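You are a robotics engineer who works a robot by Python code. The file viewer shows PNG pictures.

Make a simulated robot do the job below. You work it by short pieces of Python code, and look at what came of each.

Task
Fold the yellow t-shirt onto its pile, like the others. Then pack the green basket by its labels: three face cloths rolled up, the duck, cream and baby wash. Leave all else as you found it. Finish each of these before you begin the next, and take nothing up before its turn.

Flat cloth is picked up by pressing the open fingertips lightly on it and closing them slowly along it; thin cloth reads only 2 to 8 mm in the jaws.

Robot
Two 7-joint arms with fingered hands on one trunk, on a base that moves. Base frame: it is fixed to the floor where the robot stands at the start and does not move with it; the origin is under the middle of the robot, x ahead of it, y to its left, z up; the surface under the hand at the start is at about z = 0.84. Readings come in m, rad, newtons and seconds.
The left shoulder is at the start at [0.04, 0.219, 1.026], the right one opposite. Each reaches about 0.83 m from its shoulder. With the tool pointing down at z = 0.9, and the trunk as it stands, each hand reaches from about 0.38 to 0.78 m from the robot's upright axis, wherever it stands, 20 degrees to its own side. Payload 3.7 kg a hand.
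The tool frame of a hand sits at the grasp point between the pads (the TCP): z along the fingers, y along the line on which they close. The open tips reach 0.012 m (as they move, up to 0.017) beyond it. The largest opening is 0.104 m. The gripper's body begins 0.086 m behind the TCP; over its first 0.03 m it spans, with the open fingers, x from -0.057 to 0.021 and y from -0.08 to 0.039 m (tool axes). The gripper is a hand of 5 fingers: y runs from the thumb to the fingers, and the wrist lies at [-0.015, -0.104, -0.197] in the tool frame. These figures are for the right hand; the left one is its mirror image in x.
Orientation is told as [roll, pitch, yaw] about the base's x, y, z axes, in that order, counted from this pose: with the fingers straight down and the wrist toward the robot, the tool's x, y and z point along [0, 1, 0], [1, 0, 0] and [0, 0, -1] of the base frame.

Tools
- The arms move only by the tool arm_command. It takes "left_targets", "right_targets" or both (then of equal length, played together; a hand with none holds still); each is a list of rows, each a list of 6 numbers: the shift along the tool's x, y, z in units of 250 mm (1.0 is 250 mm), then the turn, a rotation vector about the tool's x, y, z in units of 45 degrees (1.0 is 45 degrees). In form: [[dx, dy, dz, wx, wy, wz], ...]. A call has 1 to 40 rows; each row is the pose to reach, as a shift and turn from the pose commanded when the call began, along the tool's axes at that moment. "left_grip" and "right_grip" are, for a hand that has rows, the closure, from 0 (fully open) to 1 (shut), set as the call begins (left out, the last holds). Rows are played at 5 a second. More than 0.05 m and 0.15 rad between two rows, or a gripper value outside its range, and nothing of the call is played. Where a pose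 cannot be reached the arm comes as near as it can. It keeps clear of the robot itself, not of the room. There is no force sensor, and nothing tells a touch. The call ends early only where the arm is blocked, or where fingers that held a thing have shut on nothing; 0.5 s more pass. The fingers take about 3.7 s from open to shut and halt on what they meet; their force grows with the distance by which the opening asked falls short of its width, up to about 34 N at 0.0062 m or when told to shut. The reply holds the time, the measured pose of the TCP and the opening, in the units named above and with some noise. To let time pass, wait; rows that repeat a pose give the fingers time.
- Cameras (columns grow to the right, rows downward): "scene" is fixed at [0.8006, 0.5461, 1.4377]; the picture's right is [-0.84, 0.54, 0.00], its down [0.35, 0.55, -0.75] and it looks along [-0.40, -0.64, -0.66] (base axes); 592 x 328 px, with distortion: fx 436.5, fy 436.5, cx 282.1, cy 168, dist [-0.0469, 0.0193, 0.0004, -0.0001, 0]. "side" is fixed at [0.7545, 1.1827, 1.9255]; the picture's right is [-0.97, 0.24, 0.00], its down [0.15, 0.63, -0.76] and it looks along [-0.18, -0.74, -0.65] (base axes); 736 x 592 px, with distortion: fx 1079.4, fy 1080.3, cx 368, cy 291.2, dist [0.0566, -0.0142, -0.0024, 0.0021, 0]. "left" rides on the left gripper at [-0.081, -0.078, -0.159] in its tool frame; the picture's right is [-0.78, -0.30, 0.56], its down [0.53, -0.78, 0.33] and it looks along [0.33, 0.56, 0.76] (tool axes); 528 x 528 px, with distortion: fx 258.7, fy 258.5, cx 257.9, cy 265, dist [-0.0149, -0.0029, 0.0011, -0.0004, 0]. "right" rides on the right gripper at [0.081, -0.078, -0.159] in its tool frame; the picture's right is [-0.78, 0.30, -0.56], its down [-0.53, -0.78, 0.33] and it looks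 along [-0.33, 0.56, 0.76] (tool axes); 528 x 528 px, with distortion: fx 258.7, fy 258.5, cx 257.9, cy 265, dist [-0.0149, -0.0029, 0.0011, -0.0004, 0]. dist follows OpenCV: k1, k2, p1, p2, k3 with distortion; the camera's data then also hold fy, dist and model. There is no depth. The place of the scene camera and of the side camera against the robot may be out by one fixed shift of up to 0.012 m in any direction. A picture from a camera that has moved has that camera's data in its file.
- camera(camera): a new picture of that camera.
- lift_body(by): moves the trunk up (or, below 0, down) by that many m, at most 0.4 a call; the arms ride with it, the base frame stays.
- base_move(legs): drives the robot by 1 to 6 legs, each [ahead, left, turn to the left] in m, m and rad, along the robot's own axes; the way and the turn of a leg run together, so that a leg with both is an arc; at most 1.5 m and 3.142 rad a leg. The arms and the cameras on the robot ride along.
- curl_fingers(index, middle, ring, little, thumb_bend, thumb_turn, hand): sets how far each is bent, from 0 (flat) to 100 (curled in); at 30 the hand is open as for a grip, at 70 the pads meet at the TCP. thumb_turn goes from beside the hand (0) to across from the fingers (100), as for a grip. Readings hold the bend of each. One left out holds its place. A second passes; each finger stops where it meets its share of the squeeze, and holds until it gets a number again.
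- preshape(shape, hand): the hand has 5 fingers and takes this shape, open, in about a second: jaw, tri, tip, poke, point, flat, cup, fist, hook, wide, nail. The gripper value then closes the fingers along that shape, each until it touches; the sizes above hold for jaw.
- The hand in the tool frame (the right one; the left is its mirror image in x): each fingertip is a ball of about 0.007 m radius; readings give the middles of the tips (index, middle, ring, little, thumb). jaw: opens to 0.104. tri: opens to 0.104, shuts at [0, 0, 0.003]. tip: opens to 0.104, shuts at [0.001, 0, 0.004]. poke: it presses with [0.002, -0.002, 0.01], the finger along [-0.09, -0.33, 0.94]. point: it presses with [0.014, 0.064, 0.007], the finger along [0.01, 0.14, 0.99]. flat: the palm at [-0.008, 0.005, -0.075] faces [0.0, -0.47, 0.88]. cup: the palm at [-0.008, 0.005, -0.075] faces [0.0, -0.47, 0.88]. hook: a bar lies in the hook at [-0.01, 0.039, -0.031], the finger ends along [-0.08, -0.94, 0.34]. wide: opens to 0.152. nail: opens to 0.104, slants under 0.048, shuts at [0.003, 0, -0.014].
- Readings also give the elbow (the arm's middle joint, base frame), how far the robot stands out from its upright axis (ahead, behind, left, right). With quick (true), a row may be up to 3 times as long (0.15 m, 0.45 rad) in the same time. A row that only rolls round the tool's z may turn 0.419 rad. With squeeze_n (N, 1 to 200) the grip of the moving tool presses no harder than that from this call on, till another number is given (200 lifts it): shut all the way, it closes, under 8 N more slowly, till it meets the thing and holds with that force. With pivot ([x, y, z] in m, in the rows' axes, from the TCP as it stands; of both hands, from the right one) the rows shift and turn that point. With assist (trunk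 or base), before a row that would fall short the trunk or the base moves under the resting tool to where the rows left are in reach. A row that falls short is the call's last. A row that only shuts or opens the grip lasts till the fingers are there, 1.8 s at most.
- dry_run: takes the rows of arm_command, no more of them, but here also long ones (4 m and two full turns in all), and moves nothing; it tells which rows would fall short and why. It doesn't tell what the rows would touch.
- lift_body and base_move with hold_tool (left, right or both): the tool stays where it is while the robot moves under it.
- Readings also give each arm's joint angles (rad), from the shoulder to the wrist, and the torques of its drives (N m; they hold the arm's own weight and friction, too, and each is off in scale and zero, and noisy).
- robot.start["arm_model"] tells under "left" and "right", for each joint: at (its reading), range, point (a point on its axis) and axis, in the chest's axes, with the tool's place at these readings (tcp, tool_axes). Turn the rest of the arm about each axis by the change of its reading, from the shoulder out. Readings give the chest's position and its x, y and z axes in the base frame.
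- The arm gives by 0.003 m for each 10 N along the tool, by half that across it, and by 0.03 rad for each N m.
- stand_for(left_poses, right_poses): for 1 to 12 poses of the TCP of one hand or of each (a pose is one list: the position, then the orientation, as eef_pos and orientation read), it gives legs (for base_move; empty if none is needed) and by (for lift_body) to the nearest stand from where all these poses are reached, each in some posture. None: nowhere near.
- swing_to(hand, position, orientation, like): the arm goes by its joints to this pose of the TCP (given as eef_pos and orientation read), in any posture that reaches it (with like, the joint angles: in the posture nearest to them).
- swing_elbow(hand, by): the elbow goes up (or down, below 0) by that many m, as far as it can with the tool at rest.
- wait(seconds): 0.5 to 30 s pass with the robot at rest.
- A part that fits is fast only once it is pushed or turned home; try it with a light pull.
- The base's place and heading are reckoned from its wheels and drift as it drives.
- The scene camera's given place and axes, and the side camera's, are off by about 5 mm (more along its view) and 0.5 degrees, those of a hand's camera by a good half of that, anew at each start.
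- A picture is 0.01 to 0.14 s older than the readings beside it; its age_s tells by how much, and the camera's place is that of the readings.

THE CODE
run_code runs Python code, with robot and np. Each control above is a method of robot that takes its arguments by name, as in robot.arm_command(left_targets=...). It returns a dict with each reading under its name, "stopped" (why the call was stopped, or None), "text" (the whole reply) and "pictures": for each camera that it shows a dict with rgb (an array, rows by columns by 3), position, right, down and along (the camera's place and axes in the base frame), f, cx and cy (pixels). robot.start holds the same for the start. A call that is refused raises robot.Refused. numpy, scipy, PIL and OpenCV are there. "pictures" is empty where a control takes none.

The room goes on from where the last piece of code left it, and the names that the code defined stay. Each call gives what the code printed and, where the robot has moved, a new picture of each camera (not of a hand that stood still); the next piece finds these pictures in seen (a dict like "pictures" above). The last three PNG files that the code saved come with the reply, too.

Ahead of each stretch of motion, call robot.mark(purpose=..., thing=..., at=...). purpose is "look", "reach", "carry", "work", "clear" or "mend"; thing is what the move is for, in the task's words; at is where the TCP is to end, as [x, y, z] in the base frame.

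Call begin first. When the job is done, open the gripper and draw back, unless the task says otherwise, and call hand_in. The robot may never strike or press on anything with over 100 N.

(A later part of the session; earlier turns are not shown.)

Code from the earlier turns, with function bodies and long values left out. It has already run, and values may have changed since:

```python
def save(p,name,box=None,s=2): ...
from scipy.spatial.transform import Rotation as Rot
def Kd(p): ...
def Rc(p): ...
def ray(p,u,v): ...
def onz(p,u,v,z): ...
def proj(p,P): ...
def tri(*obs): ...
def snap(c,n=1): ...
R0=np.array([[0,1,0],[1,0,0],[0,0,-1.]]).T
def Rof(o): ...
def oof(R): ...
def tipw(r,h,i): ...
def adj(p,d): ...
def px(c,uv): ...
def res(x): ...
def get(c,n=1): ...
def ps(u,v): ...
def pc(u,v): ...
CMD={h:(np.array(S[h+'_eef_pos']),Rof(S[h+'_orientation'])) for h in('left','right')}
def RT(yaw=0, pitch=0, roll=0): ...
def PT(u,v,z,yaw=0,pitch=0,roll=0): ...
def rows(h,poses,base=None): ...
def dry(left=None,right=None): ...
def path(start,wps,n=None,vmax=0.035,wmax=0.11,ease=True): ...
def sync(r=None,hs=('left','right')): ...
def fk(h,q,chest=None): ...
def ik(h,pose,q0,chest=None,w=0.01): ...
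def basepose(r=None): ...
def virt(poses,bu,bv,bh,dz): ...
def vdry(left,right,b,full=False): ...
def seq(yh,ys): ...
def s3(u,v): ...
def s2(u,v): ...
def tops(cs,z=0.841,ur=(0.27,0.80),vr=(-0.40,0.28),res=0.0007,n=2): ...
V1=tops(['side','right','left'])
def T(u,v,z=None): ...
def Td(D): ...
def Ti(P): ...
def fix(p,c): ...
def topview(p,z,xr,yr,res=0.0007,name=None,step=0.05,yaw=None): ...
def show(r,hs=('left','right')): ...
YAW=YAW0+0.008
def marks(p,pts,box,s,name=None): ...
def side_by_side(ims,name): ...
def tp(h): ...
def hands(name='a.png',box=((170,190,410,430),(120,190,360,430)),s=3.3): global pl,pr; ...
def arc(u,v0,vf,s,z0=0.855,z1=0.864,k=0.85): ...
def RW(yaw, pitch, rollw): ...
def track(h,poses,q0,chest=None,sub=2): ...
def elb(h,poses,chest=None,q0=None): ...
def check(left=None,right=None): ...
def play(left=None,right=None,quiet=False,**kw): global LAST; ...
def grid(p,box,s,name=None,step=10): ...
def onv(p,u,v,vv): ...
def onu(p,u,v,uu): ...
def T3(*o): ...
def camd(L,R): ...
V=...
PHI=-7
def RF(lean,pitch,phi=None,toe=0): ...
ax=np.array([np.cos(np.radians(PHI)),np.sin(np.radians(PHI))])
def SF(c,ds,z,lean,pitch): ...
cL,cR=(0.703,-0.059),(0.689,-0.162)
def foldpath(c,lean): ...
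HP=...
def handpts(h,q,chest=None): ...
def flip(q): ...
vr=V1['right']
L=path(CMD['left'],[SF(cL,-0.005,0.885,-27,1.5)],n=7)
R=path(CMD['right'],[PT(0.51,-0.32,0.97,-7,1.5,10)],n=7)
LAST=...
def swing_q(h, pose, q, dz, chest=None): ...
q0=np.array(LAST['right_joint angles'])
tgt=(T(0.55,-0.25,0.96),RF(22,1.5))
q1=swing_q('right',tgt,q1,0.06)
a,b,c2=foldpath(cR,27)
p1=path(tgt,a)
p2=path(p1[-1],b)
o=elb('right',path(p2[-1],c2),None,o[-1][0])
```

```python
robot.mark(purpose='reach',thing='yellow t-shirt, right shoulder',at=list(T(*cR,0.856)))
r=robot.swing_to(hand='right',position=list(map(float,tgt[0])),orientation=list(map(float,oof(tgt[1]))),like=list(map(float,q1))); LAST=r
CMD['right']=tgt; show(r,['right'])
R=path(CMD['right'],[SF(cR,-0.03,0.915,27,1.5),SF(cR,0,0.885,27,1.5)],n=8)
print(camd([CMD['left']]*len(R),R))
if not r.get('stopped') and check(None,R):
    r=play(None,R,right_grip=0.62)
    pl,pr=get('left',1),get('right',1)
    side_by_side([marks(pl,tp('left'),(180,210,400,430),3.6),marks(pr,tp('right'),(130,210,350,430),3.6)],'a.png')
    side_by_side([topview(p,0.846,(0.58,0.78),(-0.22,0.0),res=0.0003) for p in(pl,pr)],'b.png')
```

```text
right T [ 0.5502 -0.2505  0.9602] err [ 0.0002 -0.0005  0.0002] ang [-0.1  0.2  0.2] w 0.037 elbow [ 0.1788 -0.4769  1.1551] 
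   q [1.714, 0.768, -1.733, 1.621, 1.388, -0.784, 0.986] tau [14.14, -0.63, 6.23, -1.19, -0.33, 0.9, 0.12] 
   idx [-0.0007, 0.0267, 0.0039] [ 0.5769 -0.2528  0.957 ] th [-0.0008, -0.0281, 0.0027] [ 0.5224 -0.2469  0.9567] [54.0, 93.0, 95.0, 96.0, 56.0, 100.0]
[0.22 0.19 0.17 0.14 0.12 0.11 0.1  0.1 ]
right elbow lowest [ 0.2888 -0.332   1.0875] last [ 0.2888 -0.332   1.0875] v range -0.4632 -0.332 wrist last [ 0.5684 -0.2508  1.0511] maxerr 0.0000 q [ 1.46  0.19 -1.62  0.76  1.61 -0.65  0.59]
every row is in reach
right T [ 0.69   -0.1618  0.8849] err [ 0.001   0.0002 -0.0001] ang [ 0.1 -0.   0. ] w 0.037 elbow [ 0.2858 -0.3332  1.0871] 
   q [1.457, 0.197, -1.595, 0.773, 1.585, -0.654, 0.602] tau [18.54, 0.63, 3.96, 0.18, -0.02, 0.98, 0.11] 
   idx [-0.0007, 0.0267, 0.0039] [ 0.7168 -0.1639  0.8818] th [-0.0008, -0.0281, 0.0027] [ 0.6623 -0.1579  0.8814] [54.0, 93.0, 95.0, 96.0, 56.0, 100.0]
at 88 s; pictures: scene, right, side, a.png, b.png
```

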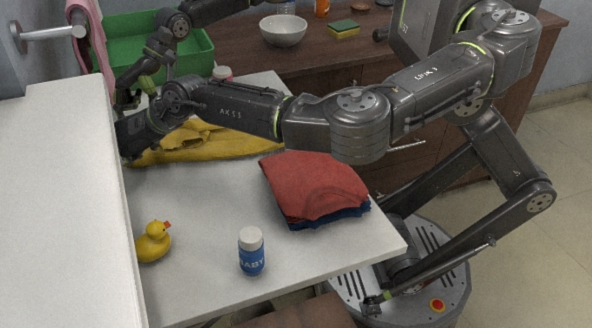

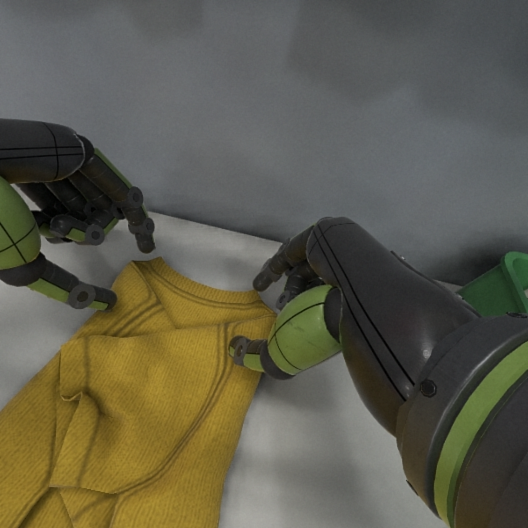

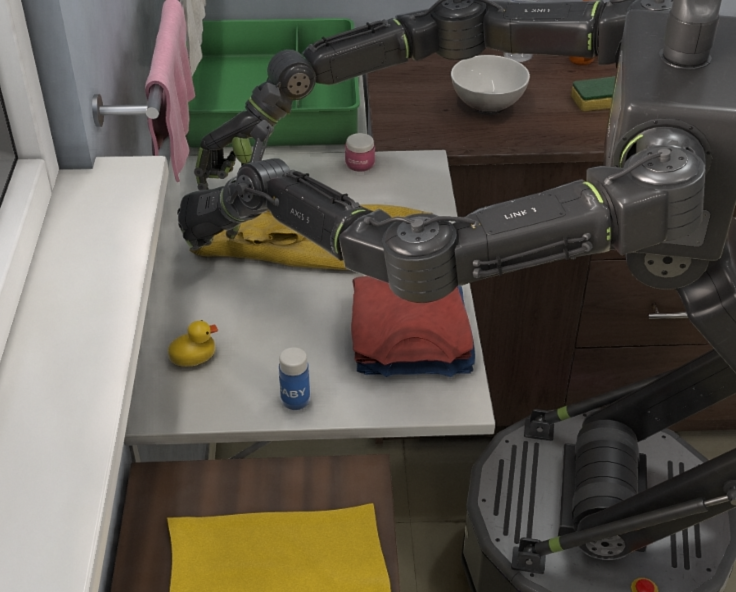

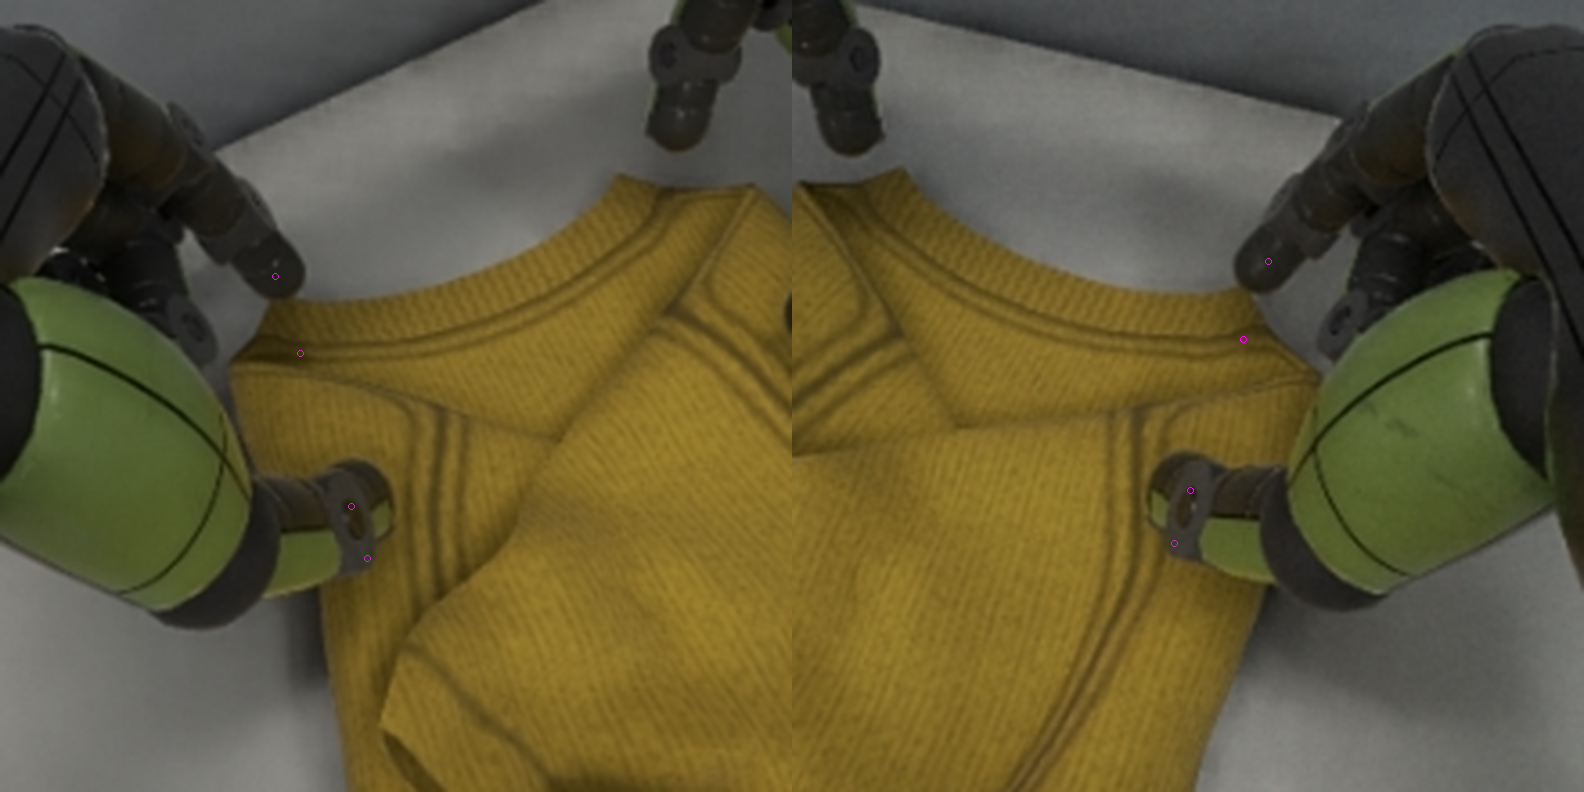

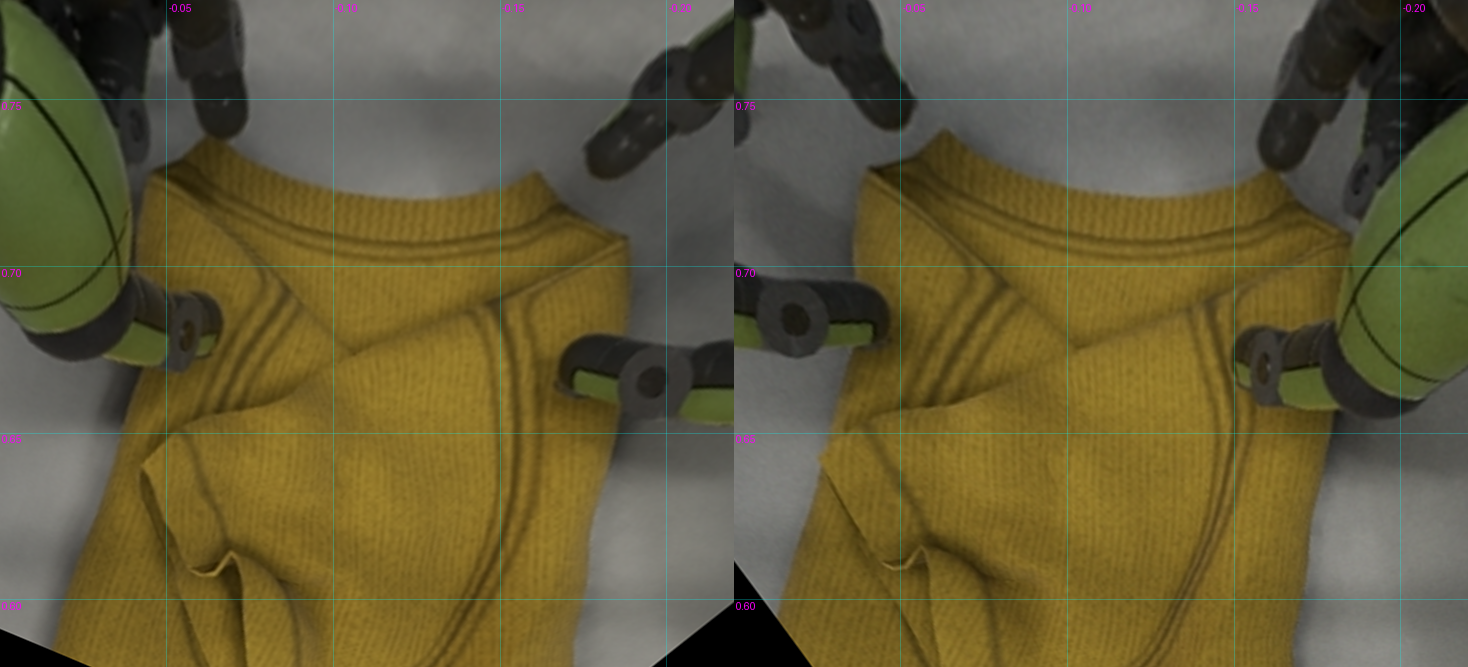

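```python
cL,cR=(0.702,-0.061),(0.689,-0.162)
r=play(path(CMD['left'],[SF(cL,0,0.8535,-27,-0.5)],n=5),path(CMD['right'],[SF(cR,0,0.8535,27,-0.5)],n=5))
zl=np.array(r['left_eef_pos'])[2]; zr=np.array(r['right_eef_pos'])[2]
zl=min(zl-0.003,0.8535+0.002) if zl>0.855 else 0.851
zr=min(zr-0.003,0.8535+0.002) if zr>0.855 else 0.851
print(zl,zr)
robot.mark(purpose='work',thing='yellow t-shirt, fold in half',at=list(T(0.43,-0.03,0.88)))
r=play([SF(cL,0,zl,-27,-0.5)]*8,[SF(cR,0,zr,27,-0.5)]*8,left_grip=1.0,right_grip=1.0)
hands()
```

```text
left T [ 0.7025 -0.0602  0.8564] err [0.0005 0.0008 0.0029] ang [-0.1  0.2  0. ] w 0.0385 elbow [0.3969 0.251  1.0669] 
   q [1.375, 0.429, -1.524, 1.012, 1.286, -0.686, 0.93] tau [9.55, -0.8, 5.06, 0.94, -0.02, 0.21, -0.44] 
   idx [-0.0001, 0.0264, 0.0042] [ 0.7284 -0.0654  0.8524] th [-0.0014, -0.0274, 0.0034] [ 0.6749 -0.0597  0.8543] [55.0, 93.0, 95.0, 96.0, 56.0, 100.0]
right T [ 0.6888 -0.1629  0.8576] err [-0.0002 -0.0009  0.0041] ang [ 0.  -0.2 -0. ] w 0.0377 elbow [ 0.288  -0.3195  1.0711] 
   q [1.401, 0.152, -1.559, 0.67, 1.618, -0.663, 0.508] tau [14.5, -0.84, 2.18, -0.1, -0.05, 0.24, -0.14] 
   idx [-0.0007, 0.0267, 0.0039] [ 0.7155 -0.1651  0.8537] th [0.0004, -0.0286, 0.0026] [ 0.6606 -0.1579  0.8556] [54.0, 93.0, 95.0, 96.0, 55.0, 100.0]
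0.8534 0.8546
left T [ 0.702  -0.0618  0.8564] err [ 0.     -0.0008  0.003 ] ang [-0.2  0.3 -0.1] w 0.0 elbow [0.3969 0.251  1.0669] 
   q [1.375, 0.428, -1.524, 1.014, 1.285, -0.684, 0.934] tau [9.64, 1.7, 4.5, 0.76, -0.52, 0.17, -0.38] 
   idx [-0.0023, 0.0027, 0.0041] [ 0.7042 -0.066   0.8538] th [-0.002, -0.0121, 0.0042] [ 0.6895 -0.0639  0.8537] [70.0, 94.0, 96.0, 97.0, 70.0, 100.0]
right T [ 0.689  -0.162   0.8572] err [-0.      0.      0.0026] ang [ 0.1 -0.3 -0. ] w 0.0 elbow [ 0.2883 -0.3196  1.07  ] 
   q [1.401, 0.154, -1.559, 0.674, 1.614, -0.661, 0.513] tau [15.59, 0.84, 2.23, 0.47, -0.22, 0.46, -0.03] 
   idx [0.0019, 0.0037, 0.004] [ 0.6931 -0.159   0.8545] th [0.0022, -0.0111, 0.0032] [ 0.6784 -0.1572  0.8554] [69.0, 95.0, 97.0, 98.0, 68.0, 100.0]
at 92 s; pictures: scene, right, left, side, a.png
```

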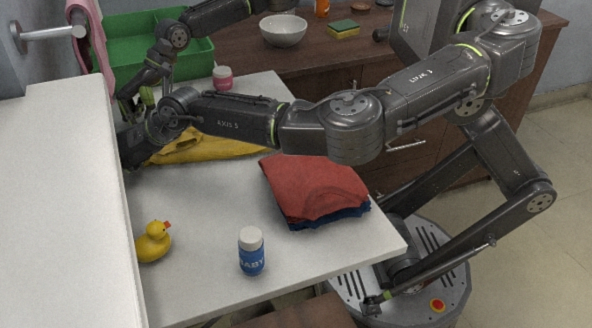

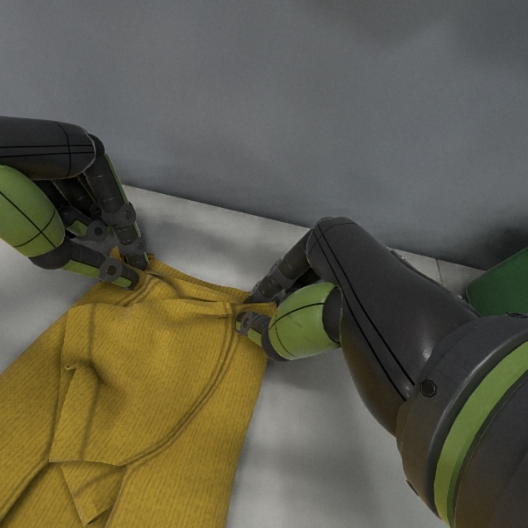

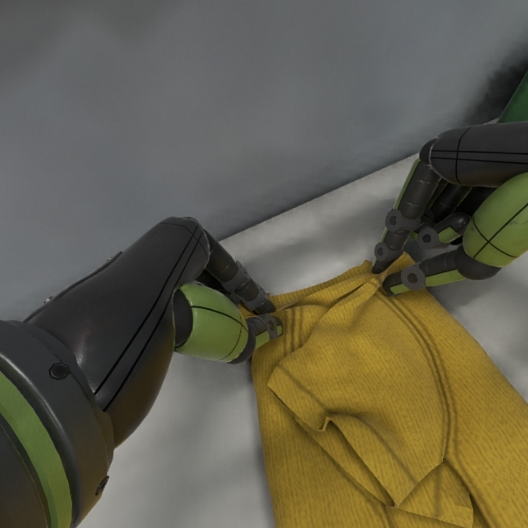

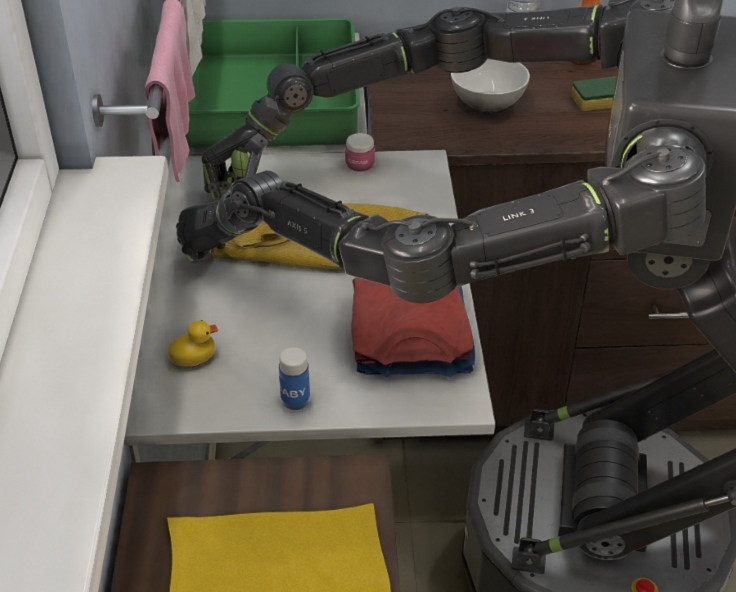

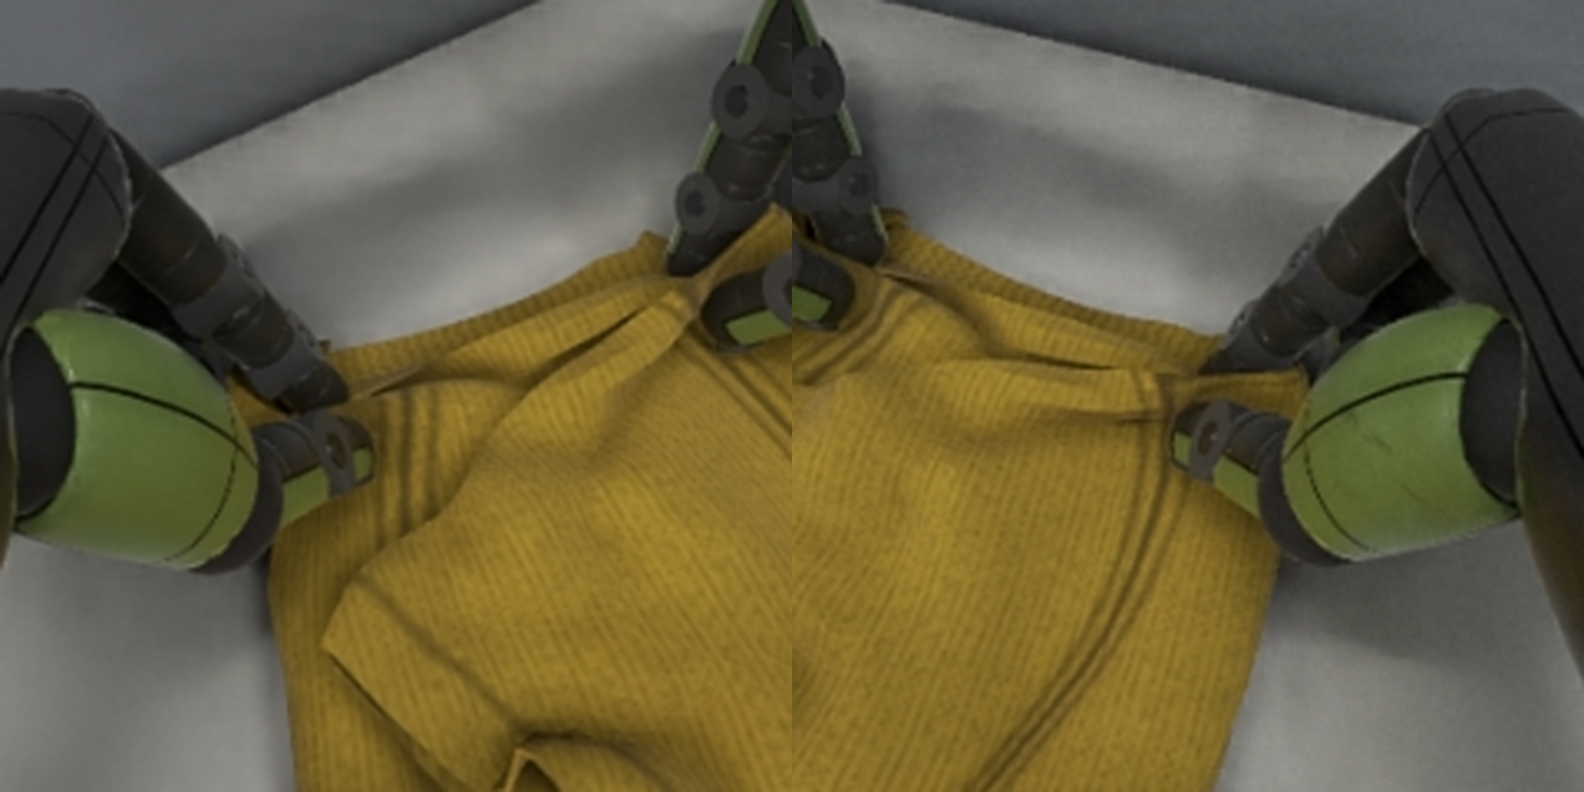

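```python
def wp(c,lean,W): return [SF(c,ds,z,lean,p) for ds,z,p in W]
W=[(-0.008,0.875,2),(-0.04,0.915,9),(-0.09,0.965,18),(-0.145,1.005,27)]
L=path(CMD['left'],wp(cL,-27,W),n=12); R=path(CMD['right'],wp(cR,27,W),n=12)
if check(L,R):
    r=play(L,R); V=tops(['side','right','left'],z=0.843)
```

```text
left elbow lowest [0.3962 0.2593 1.0713] last [0.3575 0.3692 1.0945] v range 0.2593 0.3692 wrist last [0.4022 0.0794 1.1081] maxerr 0.0000 q [ 1.43  0.83 -1.46  2.1   0.39 -1.03  1.72]
right elbow lowest [ 0.2859 -0.332   1.0764] last [ 0.196  -0.4662  1.1143] v range -0.4662 -0.332 wrist last [ 0.364  -0.2257  1.108 ] maxerr 0.0000 q [ 1.54  0.71 -1.58  1.96  0.46 -0.81  1.67]
every row is in reach
left T [ 0.5584 -0.0427  1.0043] err [ 0.0003  0.0006 -0.0007] ang [-0.1 -0.1 -0. ] w 0.0 elbow [0.3567 0.3706 1.0909] 
   q [1.424, 0.833, -1.447, 2.11, 0.389, -1.044, 1.714] tau [8.06, 0.6, 8.16, 0.96, -1.1, 0.33, -0.28] 
   idx [-0.0021, 0.0045, 0.0039] [ 0.5631 -0.047   1.0041] th [-0.0018, -0.0103, 0.0025] [ 0.5496 -0.0444  0.9983] [70.0, 100.0, 100.0, 100.0, 69.0, 100.0]
right T [ 0.5448 -0.1443  1.0052] err [-0.0003  0.      0.0002] ang [ 0.4  0.2 -0.1] w 0.0 elbow [ 0.1942 -0.4668  1.12  ] 
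   q [1.567, 0.717, -1.607, 1.97, 0.468, -0.806, 1.702] tau [13.59, -0.06, 6.45, -0.39, -0.69, 0.42, 0.05] 
   idx [0.0006, 0.0062, 0.0052] [ 0.5526 -0.1424  1.0041] th [0.0025, -0.008, 0.0023] [ 0.5385 -0.1402  1.0008] [66.0, 100.0, 100.0, 100.0, 69.0, 100.0]
at 99 s; pictures: scene, right, left, side, top_side.png, top_right.png, top_left.png
```

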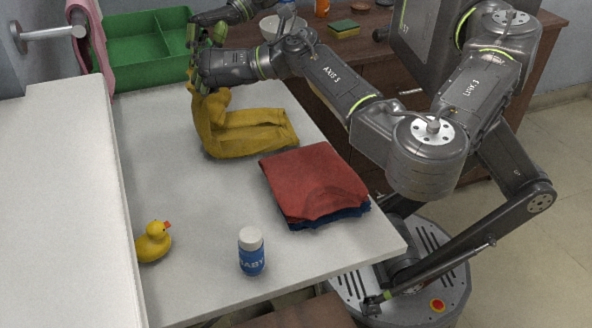

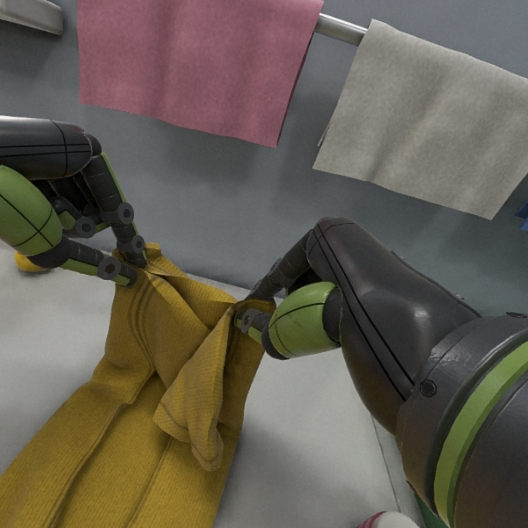

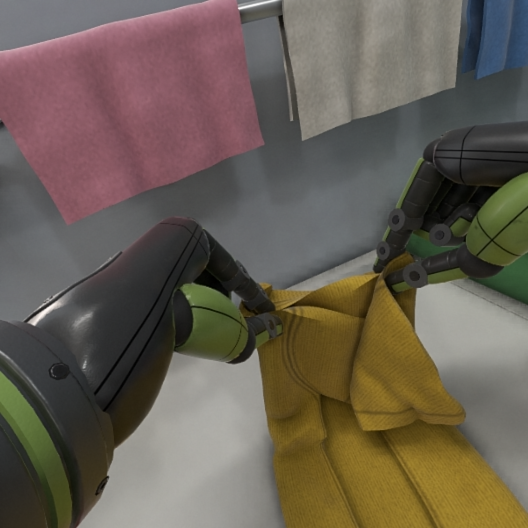

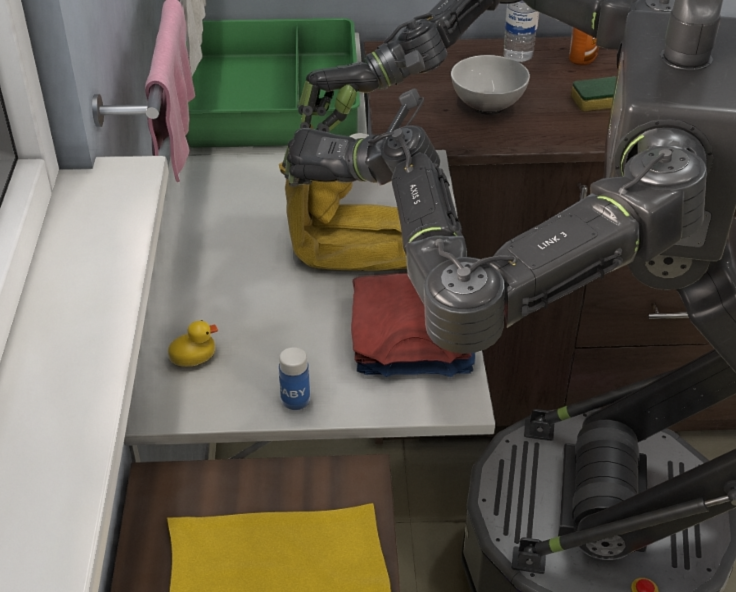

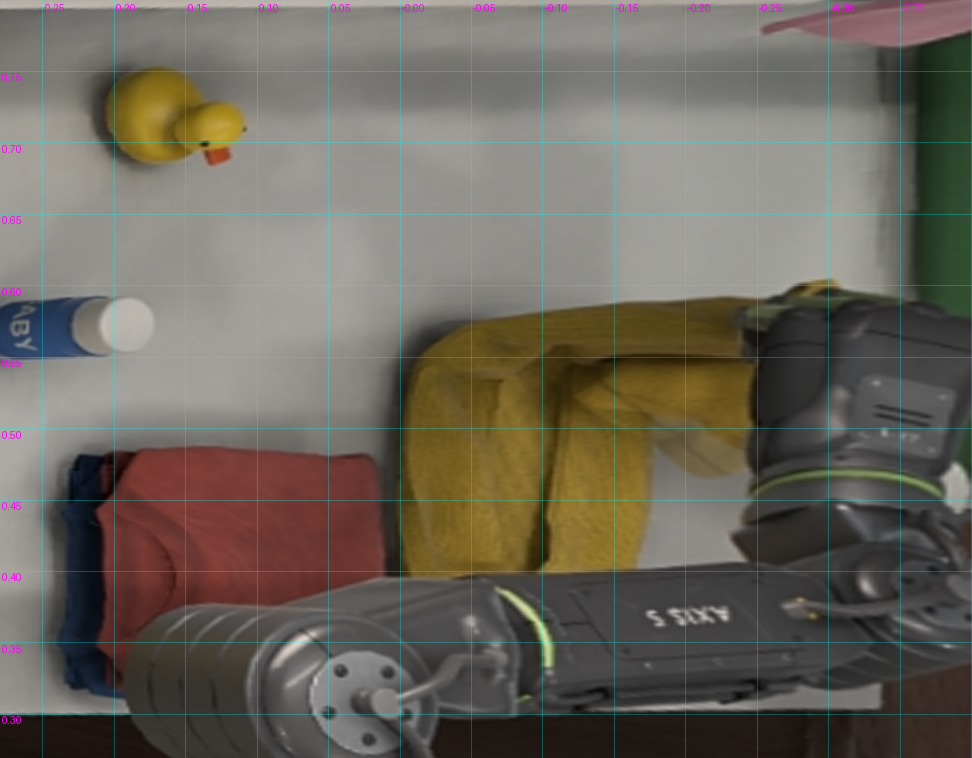

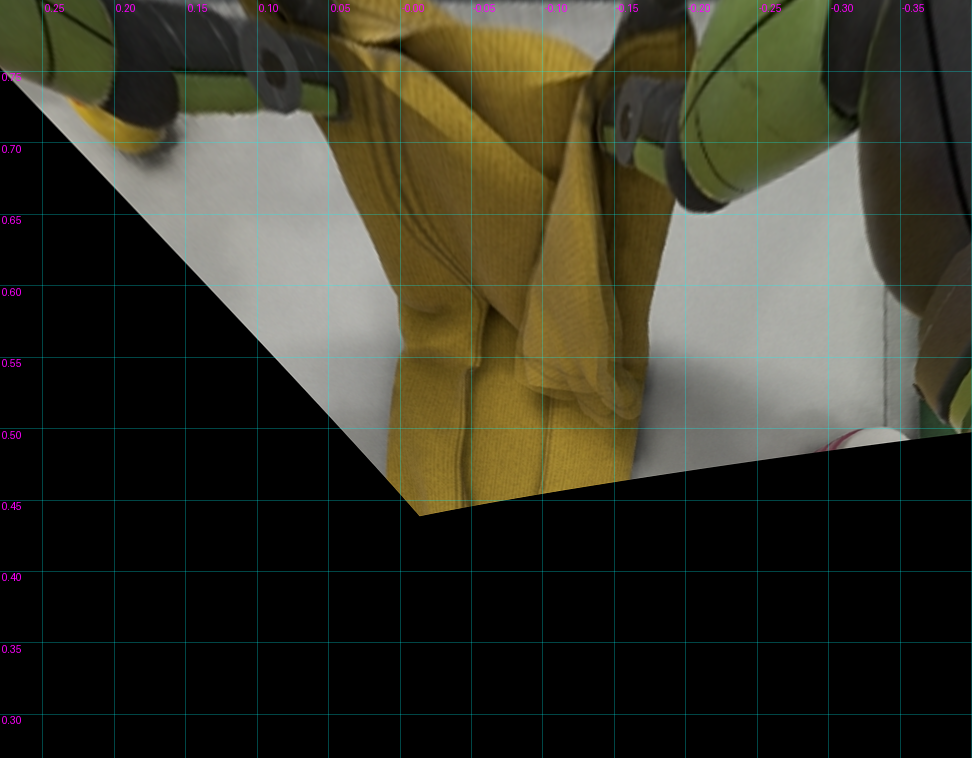

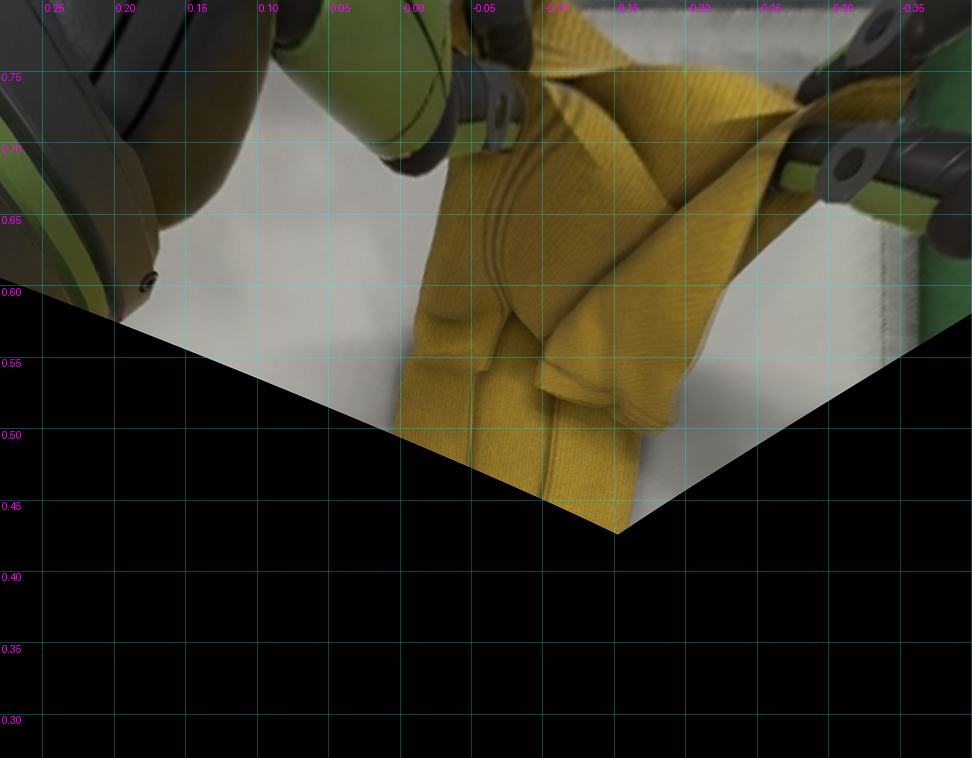

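```python
sc=get('scene',3); sd=V['side']; pr=V['right']; pl=V['left']
print('sleeve tip',T3((pr,212,469),(pl,462,421)))
print('sleeve inner',T3((pr,154,420),(pl,357,428)))
print('armpit L',T3((pr,137,402),(pl,324,440)))
side_by_side([grid(sc,(175,60,315,175),6),grid(sd,(275,160,415,275),6)],'a.png')
topview(sc,0.843,(0.28,0.62),(-0.22,0.1),res=0.0005,name='b.png')
```

```text
sleeve tip (array([ 0.4795, -0.1464,  0.9016]), [0.001, 0.001])
sleeve inner (array([ 0.5253, -0.0868,  0.8614]), [0.0009, 0.0009])
armpit L (array([ 0.5451, -0.0585,  0.8386]), [0.0037, 0.0037])
at 99 s; pictures: a.png, b.png
```

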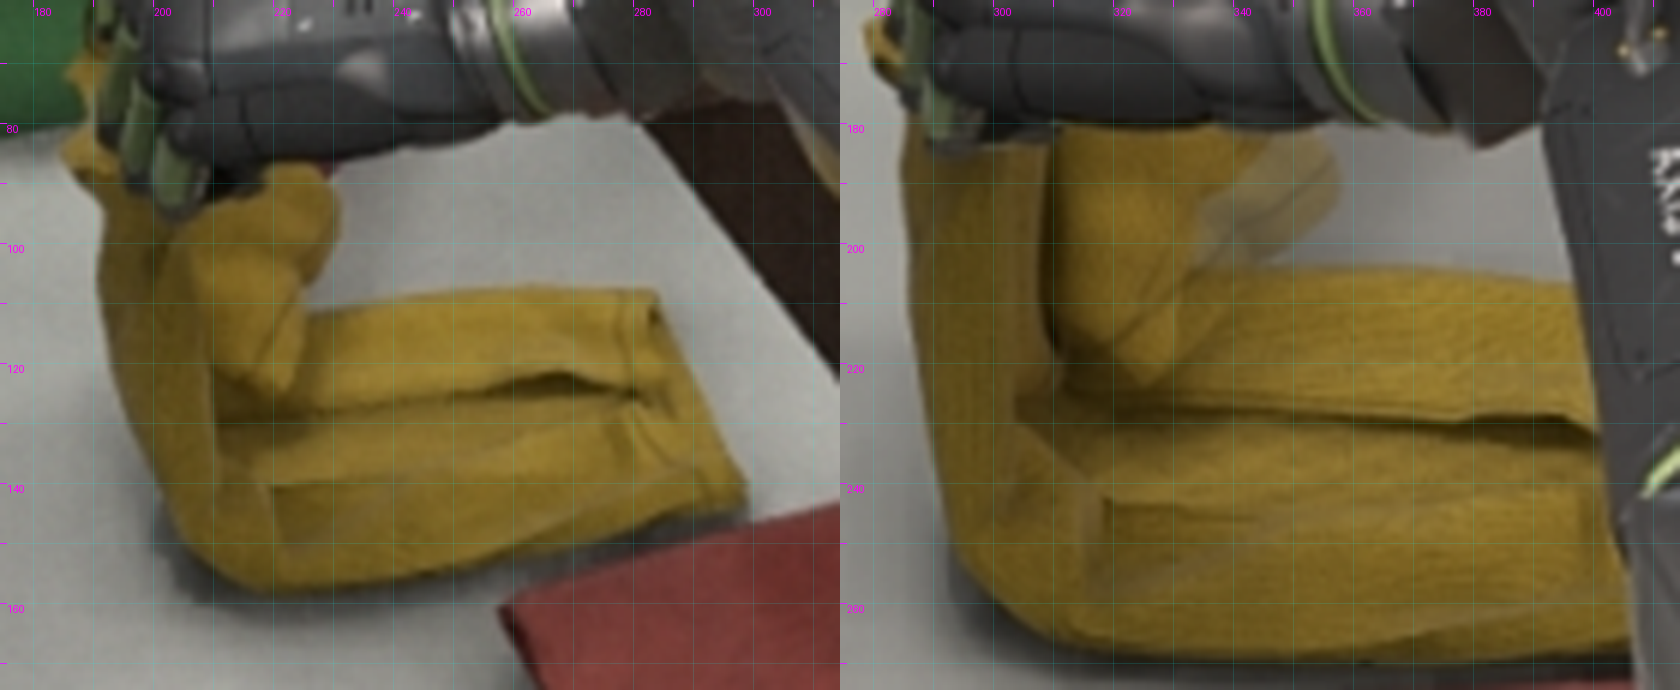

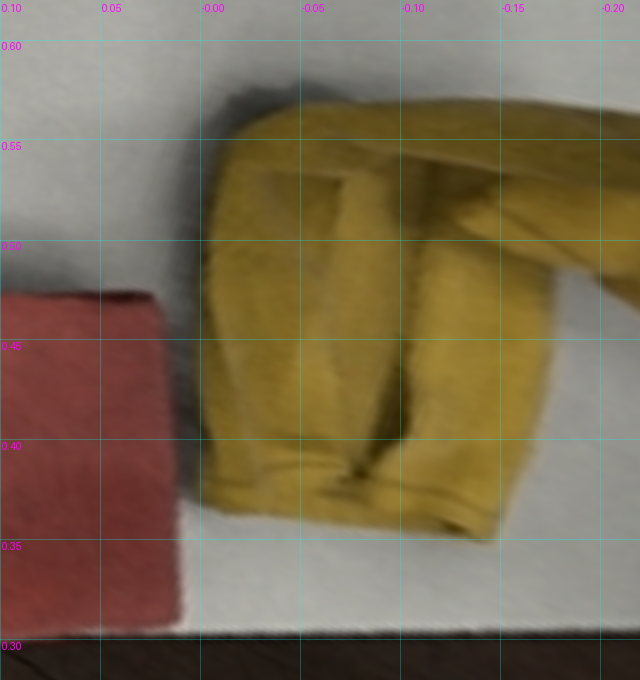

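```python
cM=(np.array(cL)+np.array(cR))/2; half=(np.array(cL)-np.array(cR))/2
def pair(ds,z,pitch,tw=0,dv=0):
    M=Rot.from_euler('z',tw,degrees=True).as_matrix()[:2,:2]; c=cM+ax*ds+[0,dv]
    return (T(*(c+M@half),z),RF(-27,pitch,PHI+tw)),(T(*(c-M@half),z),RF(27,pitch,PHI+tw))
W=[pair(-0.175,0.995,32,-12,0.008),pair(-0.215,0.955,39,-14,0.012)]
L=path(CMD['left'],[w[0] for w in W],n=8); R=path(CMD['right'],[w[1] for w in W],n=8)
if check(L,R):
    r=play(L,R); sc=get('scene',2); sd=get('side',2); pl=get('left'); pr=get('right')
    side_by_side([grid(sc,(185,60,325,175),6),grid(sd,(285,160,425,275),6)],'a.png')
```

```text
left elbow lowest [0.3025 0.4239 1.0415] last [0.3025 0.4239 1.0415] v range 0.376 0.4239 wrist last [0.3625 0.1373 1.0205] maxerr 0.0000 q [ 1.08  1.03 -1.41  2.25 -0.14 -0.69  1.8 ]
right elbow lowest [ 0.2145 -0.439   1.0508] last [ 0.2145 -0.439   1.0508] v range -0.4649 -0.439 wrist last [ 0.2516 -0.1495  1.0204] maxerr 0.0000 q [ 1.32  0.59 -1.73  2.29 -0.18 -1.48  2.  ]
every row is in reach
left T [ 0.5006 -0.0249  0.9546] err [-0.      0.001  -0.0004] ang [-0.2  0.4  0. ] w 0.0 elbow [0.3025 0.4246 1.0431] 
   q [1.091, 1.031, -1.419, 2.253, -0.143, -0.696, 1.812] tau [6.42, 3.0, 7.4, 2.7, -0.91, 0.16, -0.29] 
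   idx [-0.0021, 0.0045, 0.0039] [ 0.5041 -0.0301  0.9555] th [-0.0018, -0.0103, 0.0025] [ 0.4929 -0.0249  0.9471] [70.0, 100.0, 100.0, 100.0, 69.0, 100.0]
right T [ 0.4641 -0.1203  0.9551] err [0.0005 0.0005 0.0001] ang [-0.1  0.2 -0. ] w 0.0 elbow [ 0.2115 -0.4392  1.0499] 
   q [1.307, 0.597, -1.714, 2.293, -0.185, -1.48, 1.99] tau [11.53, 0.42, 5.24, 1.63, -1.15, 0.06, 0.04] 
   idx [0.0006, 0.0062, 0.0052] [ 0.4722 -0.1203  0.9556] th [0.0023, -0.0077, 0.0026] [ 0.4604 -0.1154  0.9493] [66.0, 100.0, 100.0, 100.0, 69.0, 100.0]
at 103 s; pictures: scene, right, left, side, a.png
```

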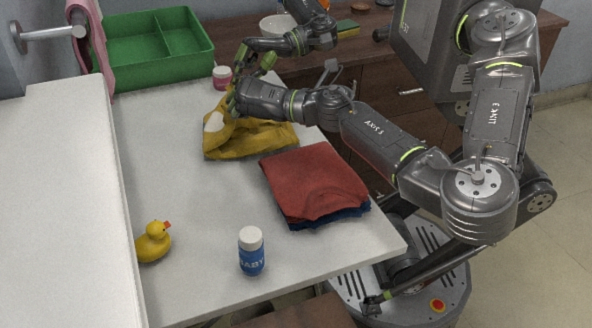

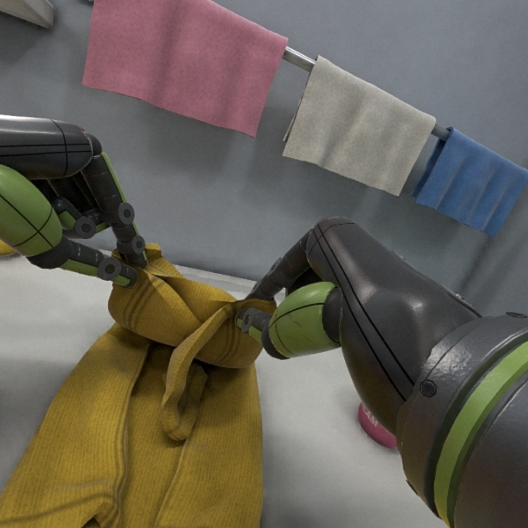

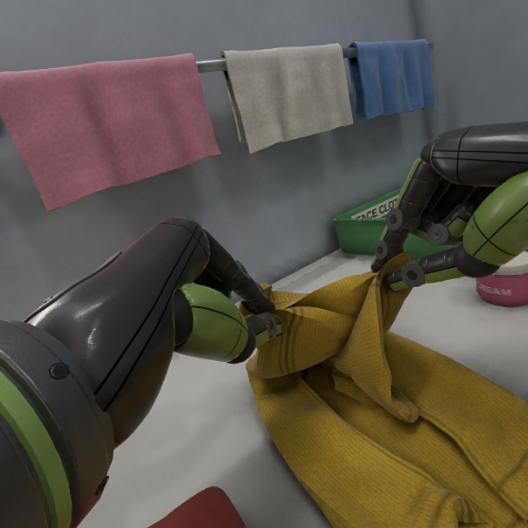

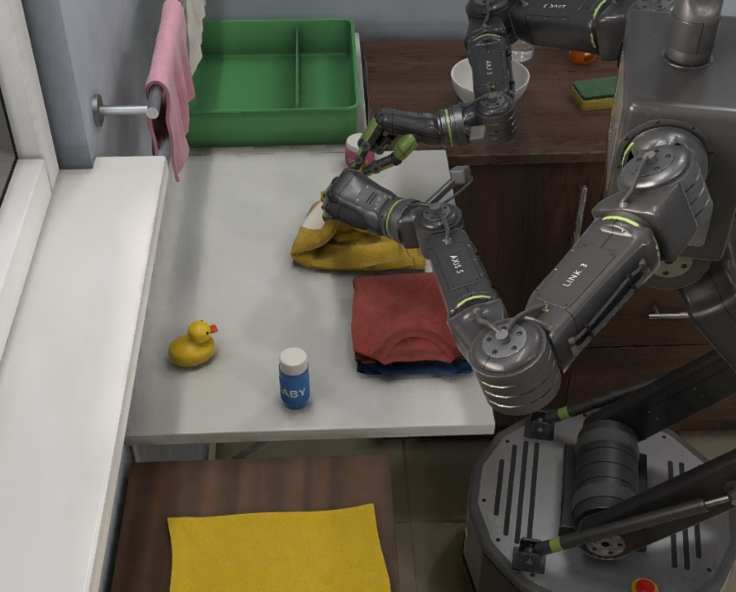

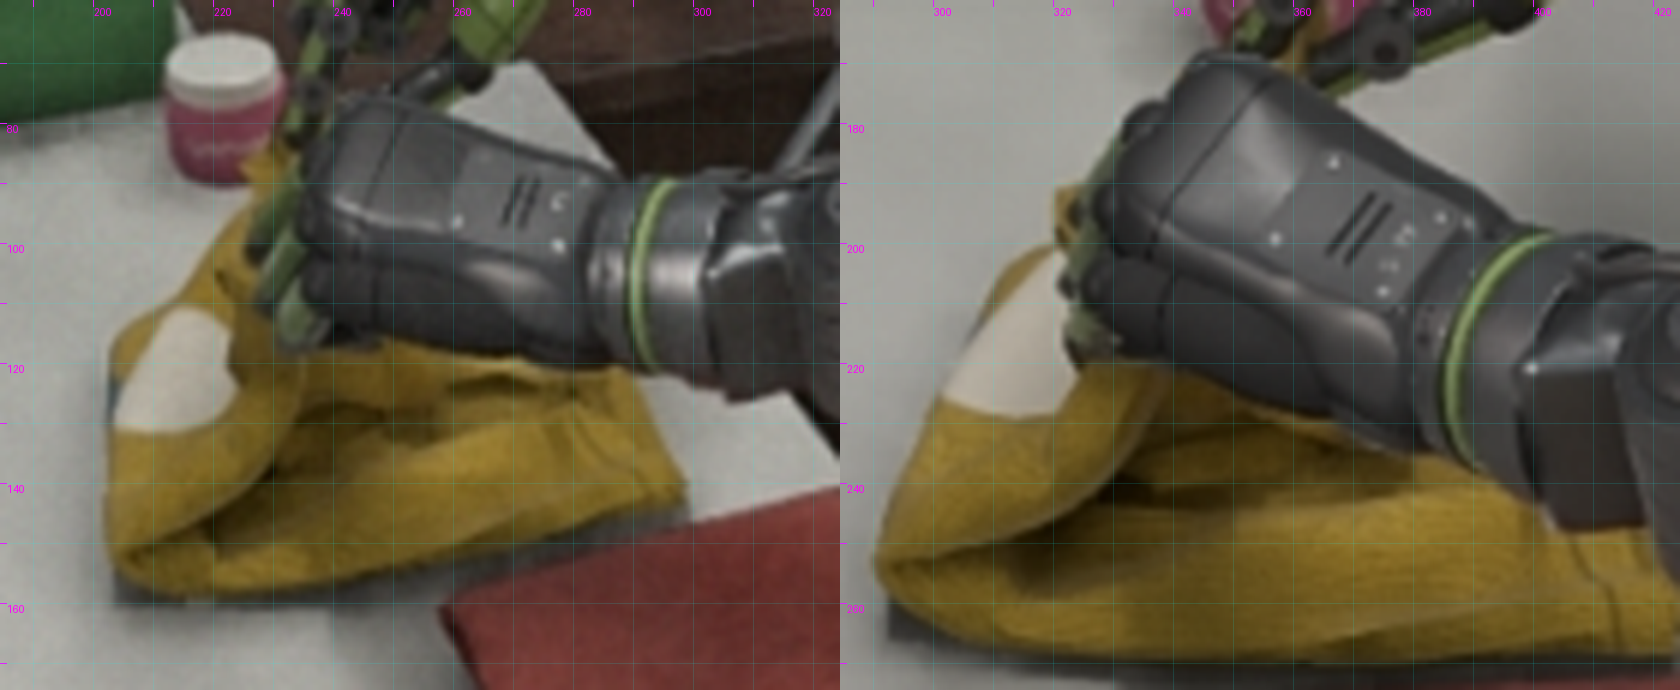

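```python
W=[pair(-0.25,0.925,45,-6,0.006),pair(-0.28,0.888,50,0,0.002)]
L=path(CMD['left'],[w[0] for w in W],n=9); R=path(CMD['right'],[w[1] for w in W],n=9)
if check(L,R):
    r=play(L,R); sc=get('scene',2); sd=get('side',2); pl=get('left'); pr=get('right')
    side_by_side([grid(sc,(185,70,325,185),6),grid(sd,(295,170,455,285),5.5)],'a.png')
    side_by_side([topview(p,0.85,(0.28,0.62),(-0.22,0.1),res=0.0005) for p in(sc,sd)],'b.png')
```

```text
left elbow lowest [0.2698 0.3921 0.9435] last [0.2698 0.3921 0.9435] v range 0.3921 0.4228 wrist last [0.2416 0.1012 0.9166] maxerr 0.0000 q [ 0.64  0.84 -1.51  2.33 -0.9  -1.22  1.91]
right elbow lowest [ 0.1494 -0.4756  1.0134] last [ 0.1494 -0.4756  1.0134] v range -0.4756 -0.4436 wrist last [ 0.2034 -0.204   0.9165] maxerr 0.0000 q [ 1.12  0.79 -1.96  2.26 -0.85 -1.2   2.18]
every row is in reach
left T [ 0.4237 -0.0247  0.8884] err [-0.0004  0.0001  0.0004] ang [-0.1  0.4 -0. ] w 0.0 elbow [0.269  0.3925 0.9429] 
   q [0.637, 0.841, -1.506, 2.337, -0.899, -1.22, 1.908] tau [4.59, 4.67, 5.0, 5.67, -1.3, 0.07, -0.29] 
   idx [-0.0021, 0.0045, 0.0039] [ 0.4281 -0.0289  0.8902] th [-0.0018, -0.0103, 0.0025] [ 0.4178 -0.0268  0.8796] [70.0, 100.0, 100.0, 100.0, 69.0, 100.0]
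right T [ 0.4115 -0.1262  0.8885] err [ 0.0004 -0.0003  0.0005] ang [-0.2  0.1  0. ] w 0.0 elbow [ 0.1462 -0.4761  1.014 ] 
   q [1.114, 0.794, -1.946, 2.264, -0.843, -1.187, 2.173] tau [9.02, 2.04, 4.25, 3.51, -1.02, -0.23, 0.05] 
   idx [0.0018, 0.0081, 0.0049] [ 0.4198 -0.1233  0.8924] th [0.0033, -0.0076, 0.0014] [ 0.4069 -0.122   0.8828] [65.0, 100.0, 100.0, 100.0, 69.0, 100.0]
at 108 s; pictures: scene, right, left, side, a.png, b.png
```

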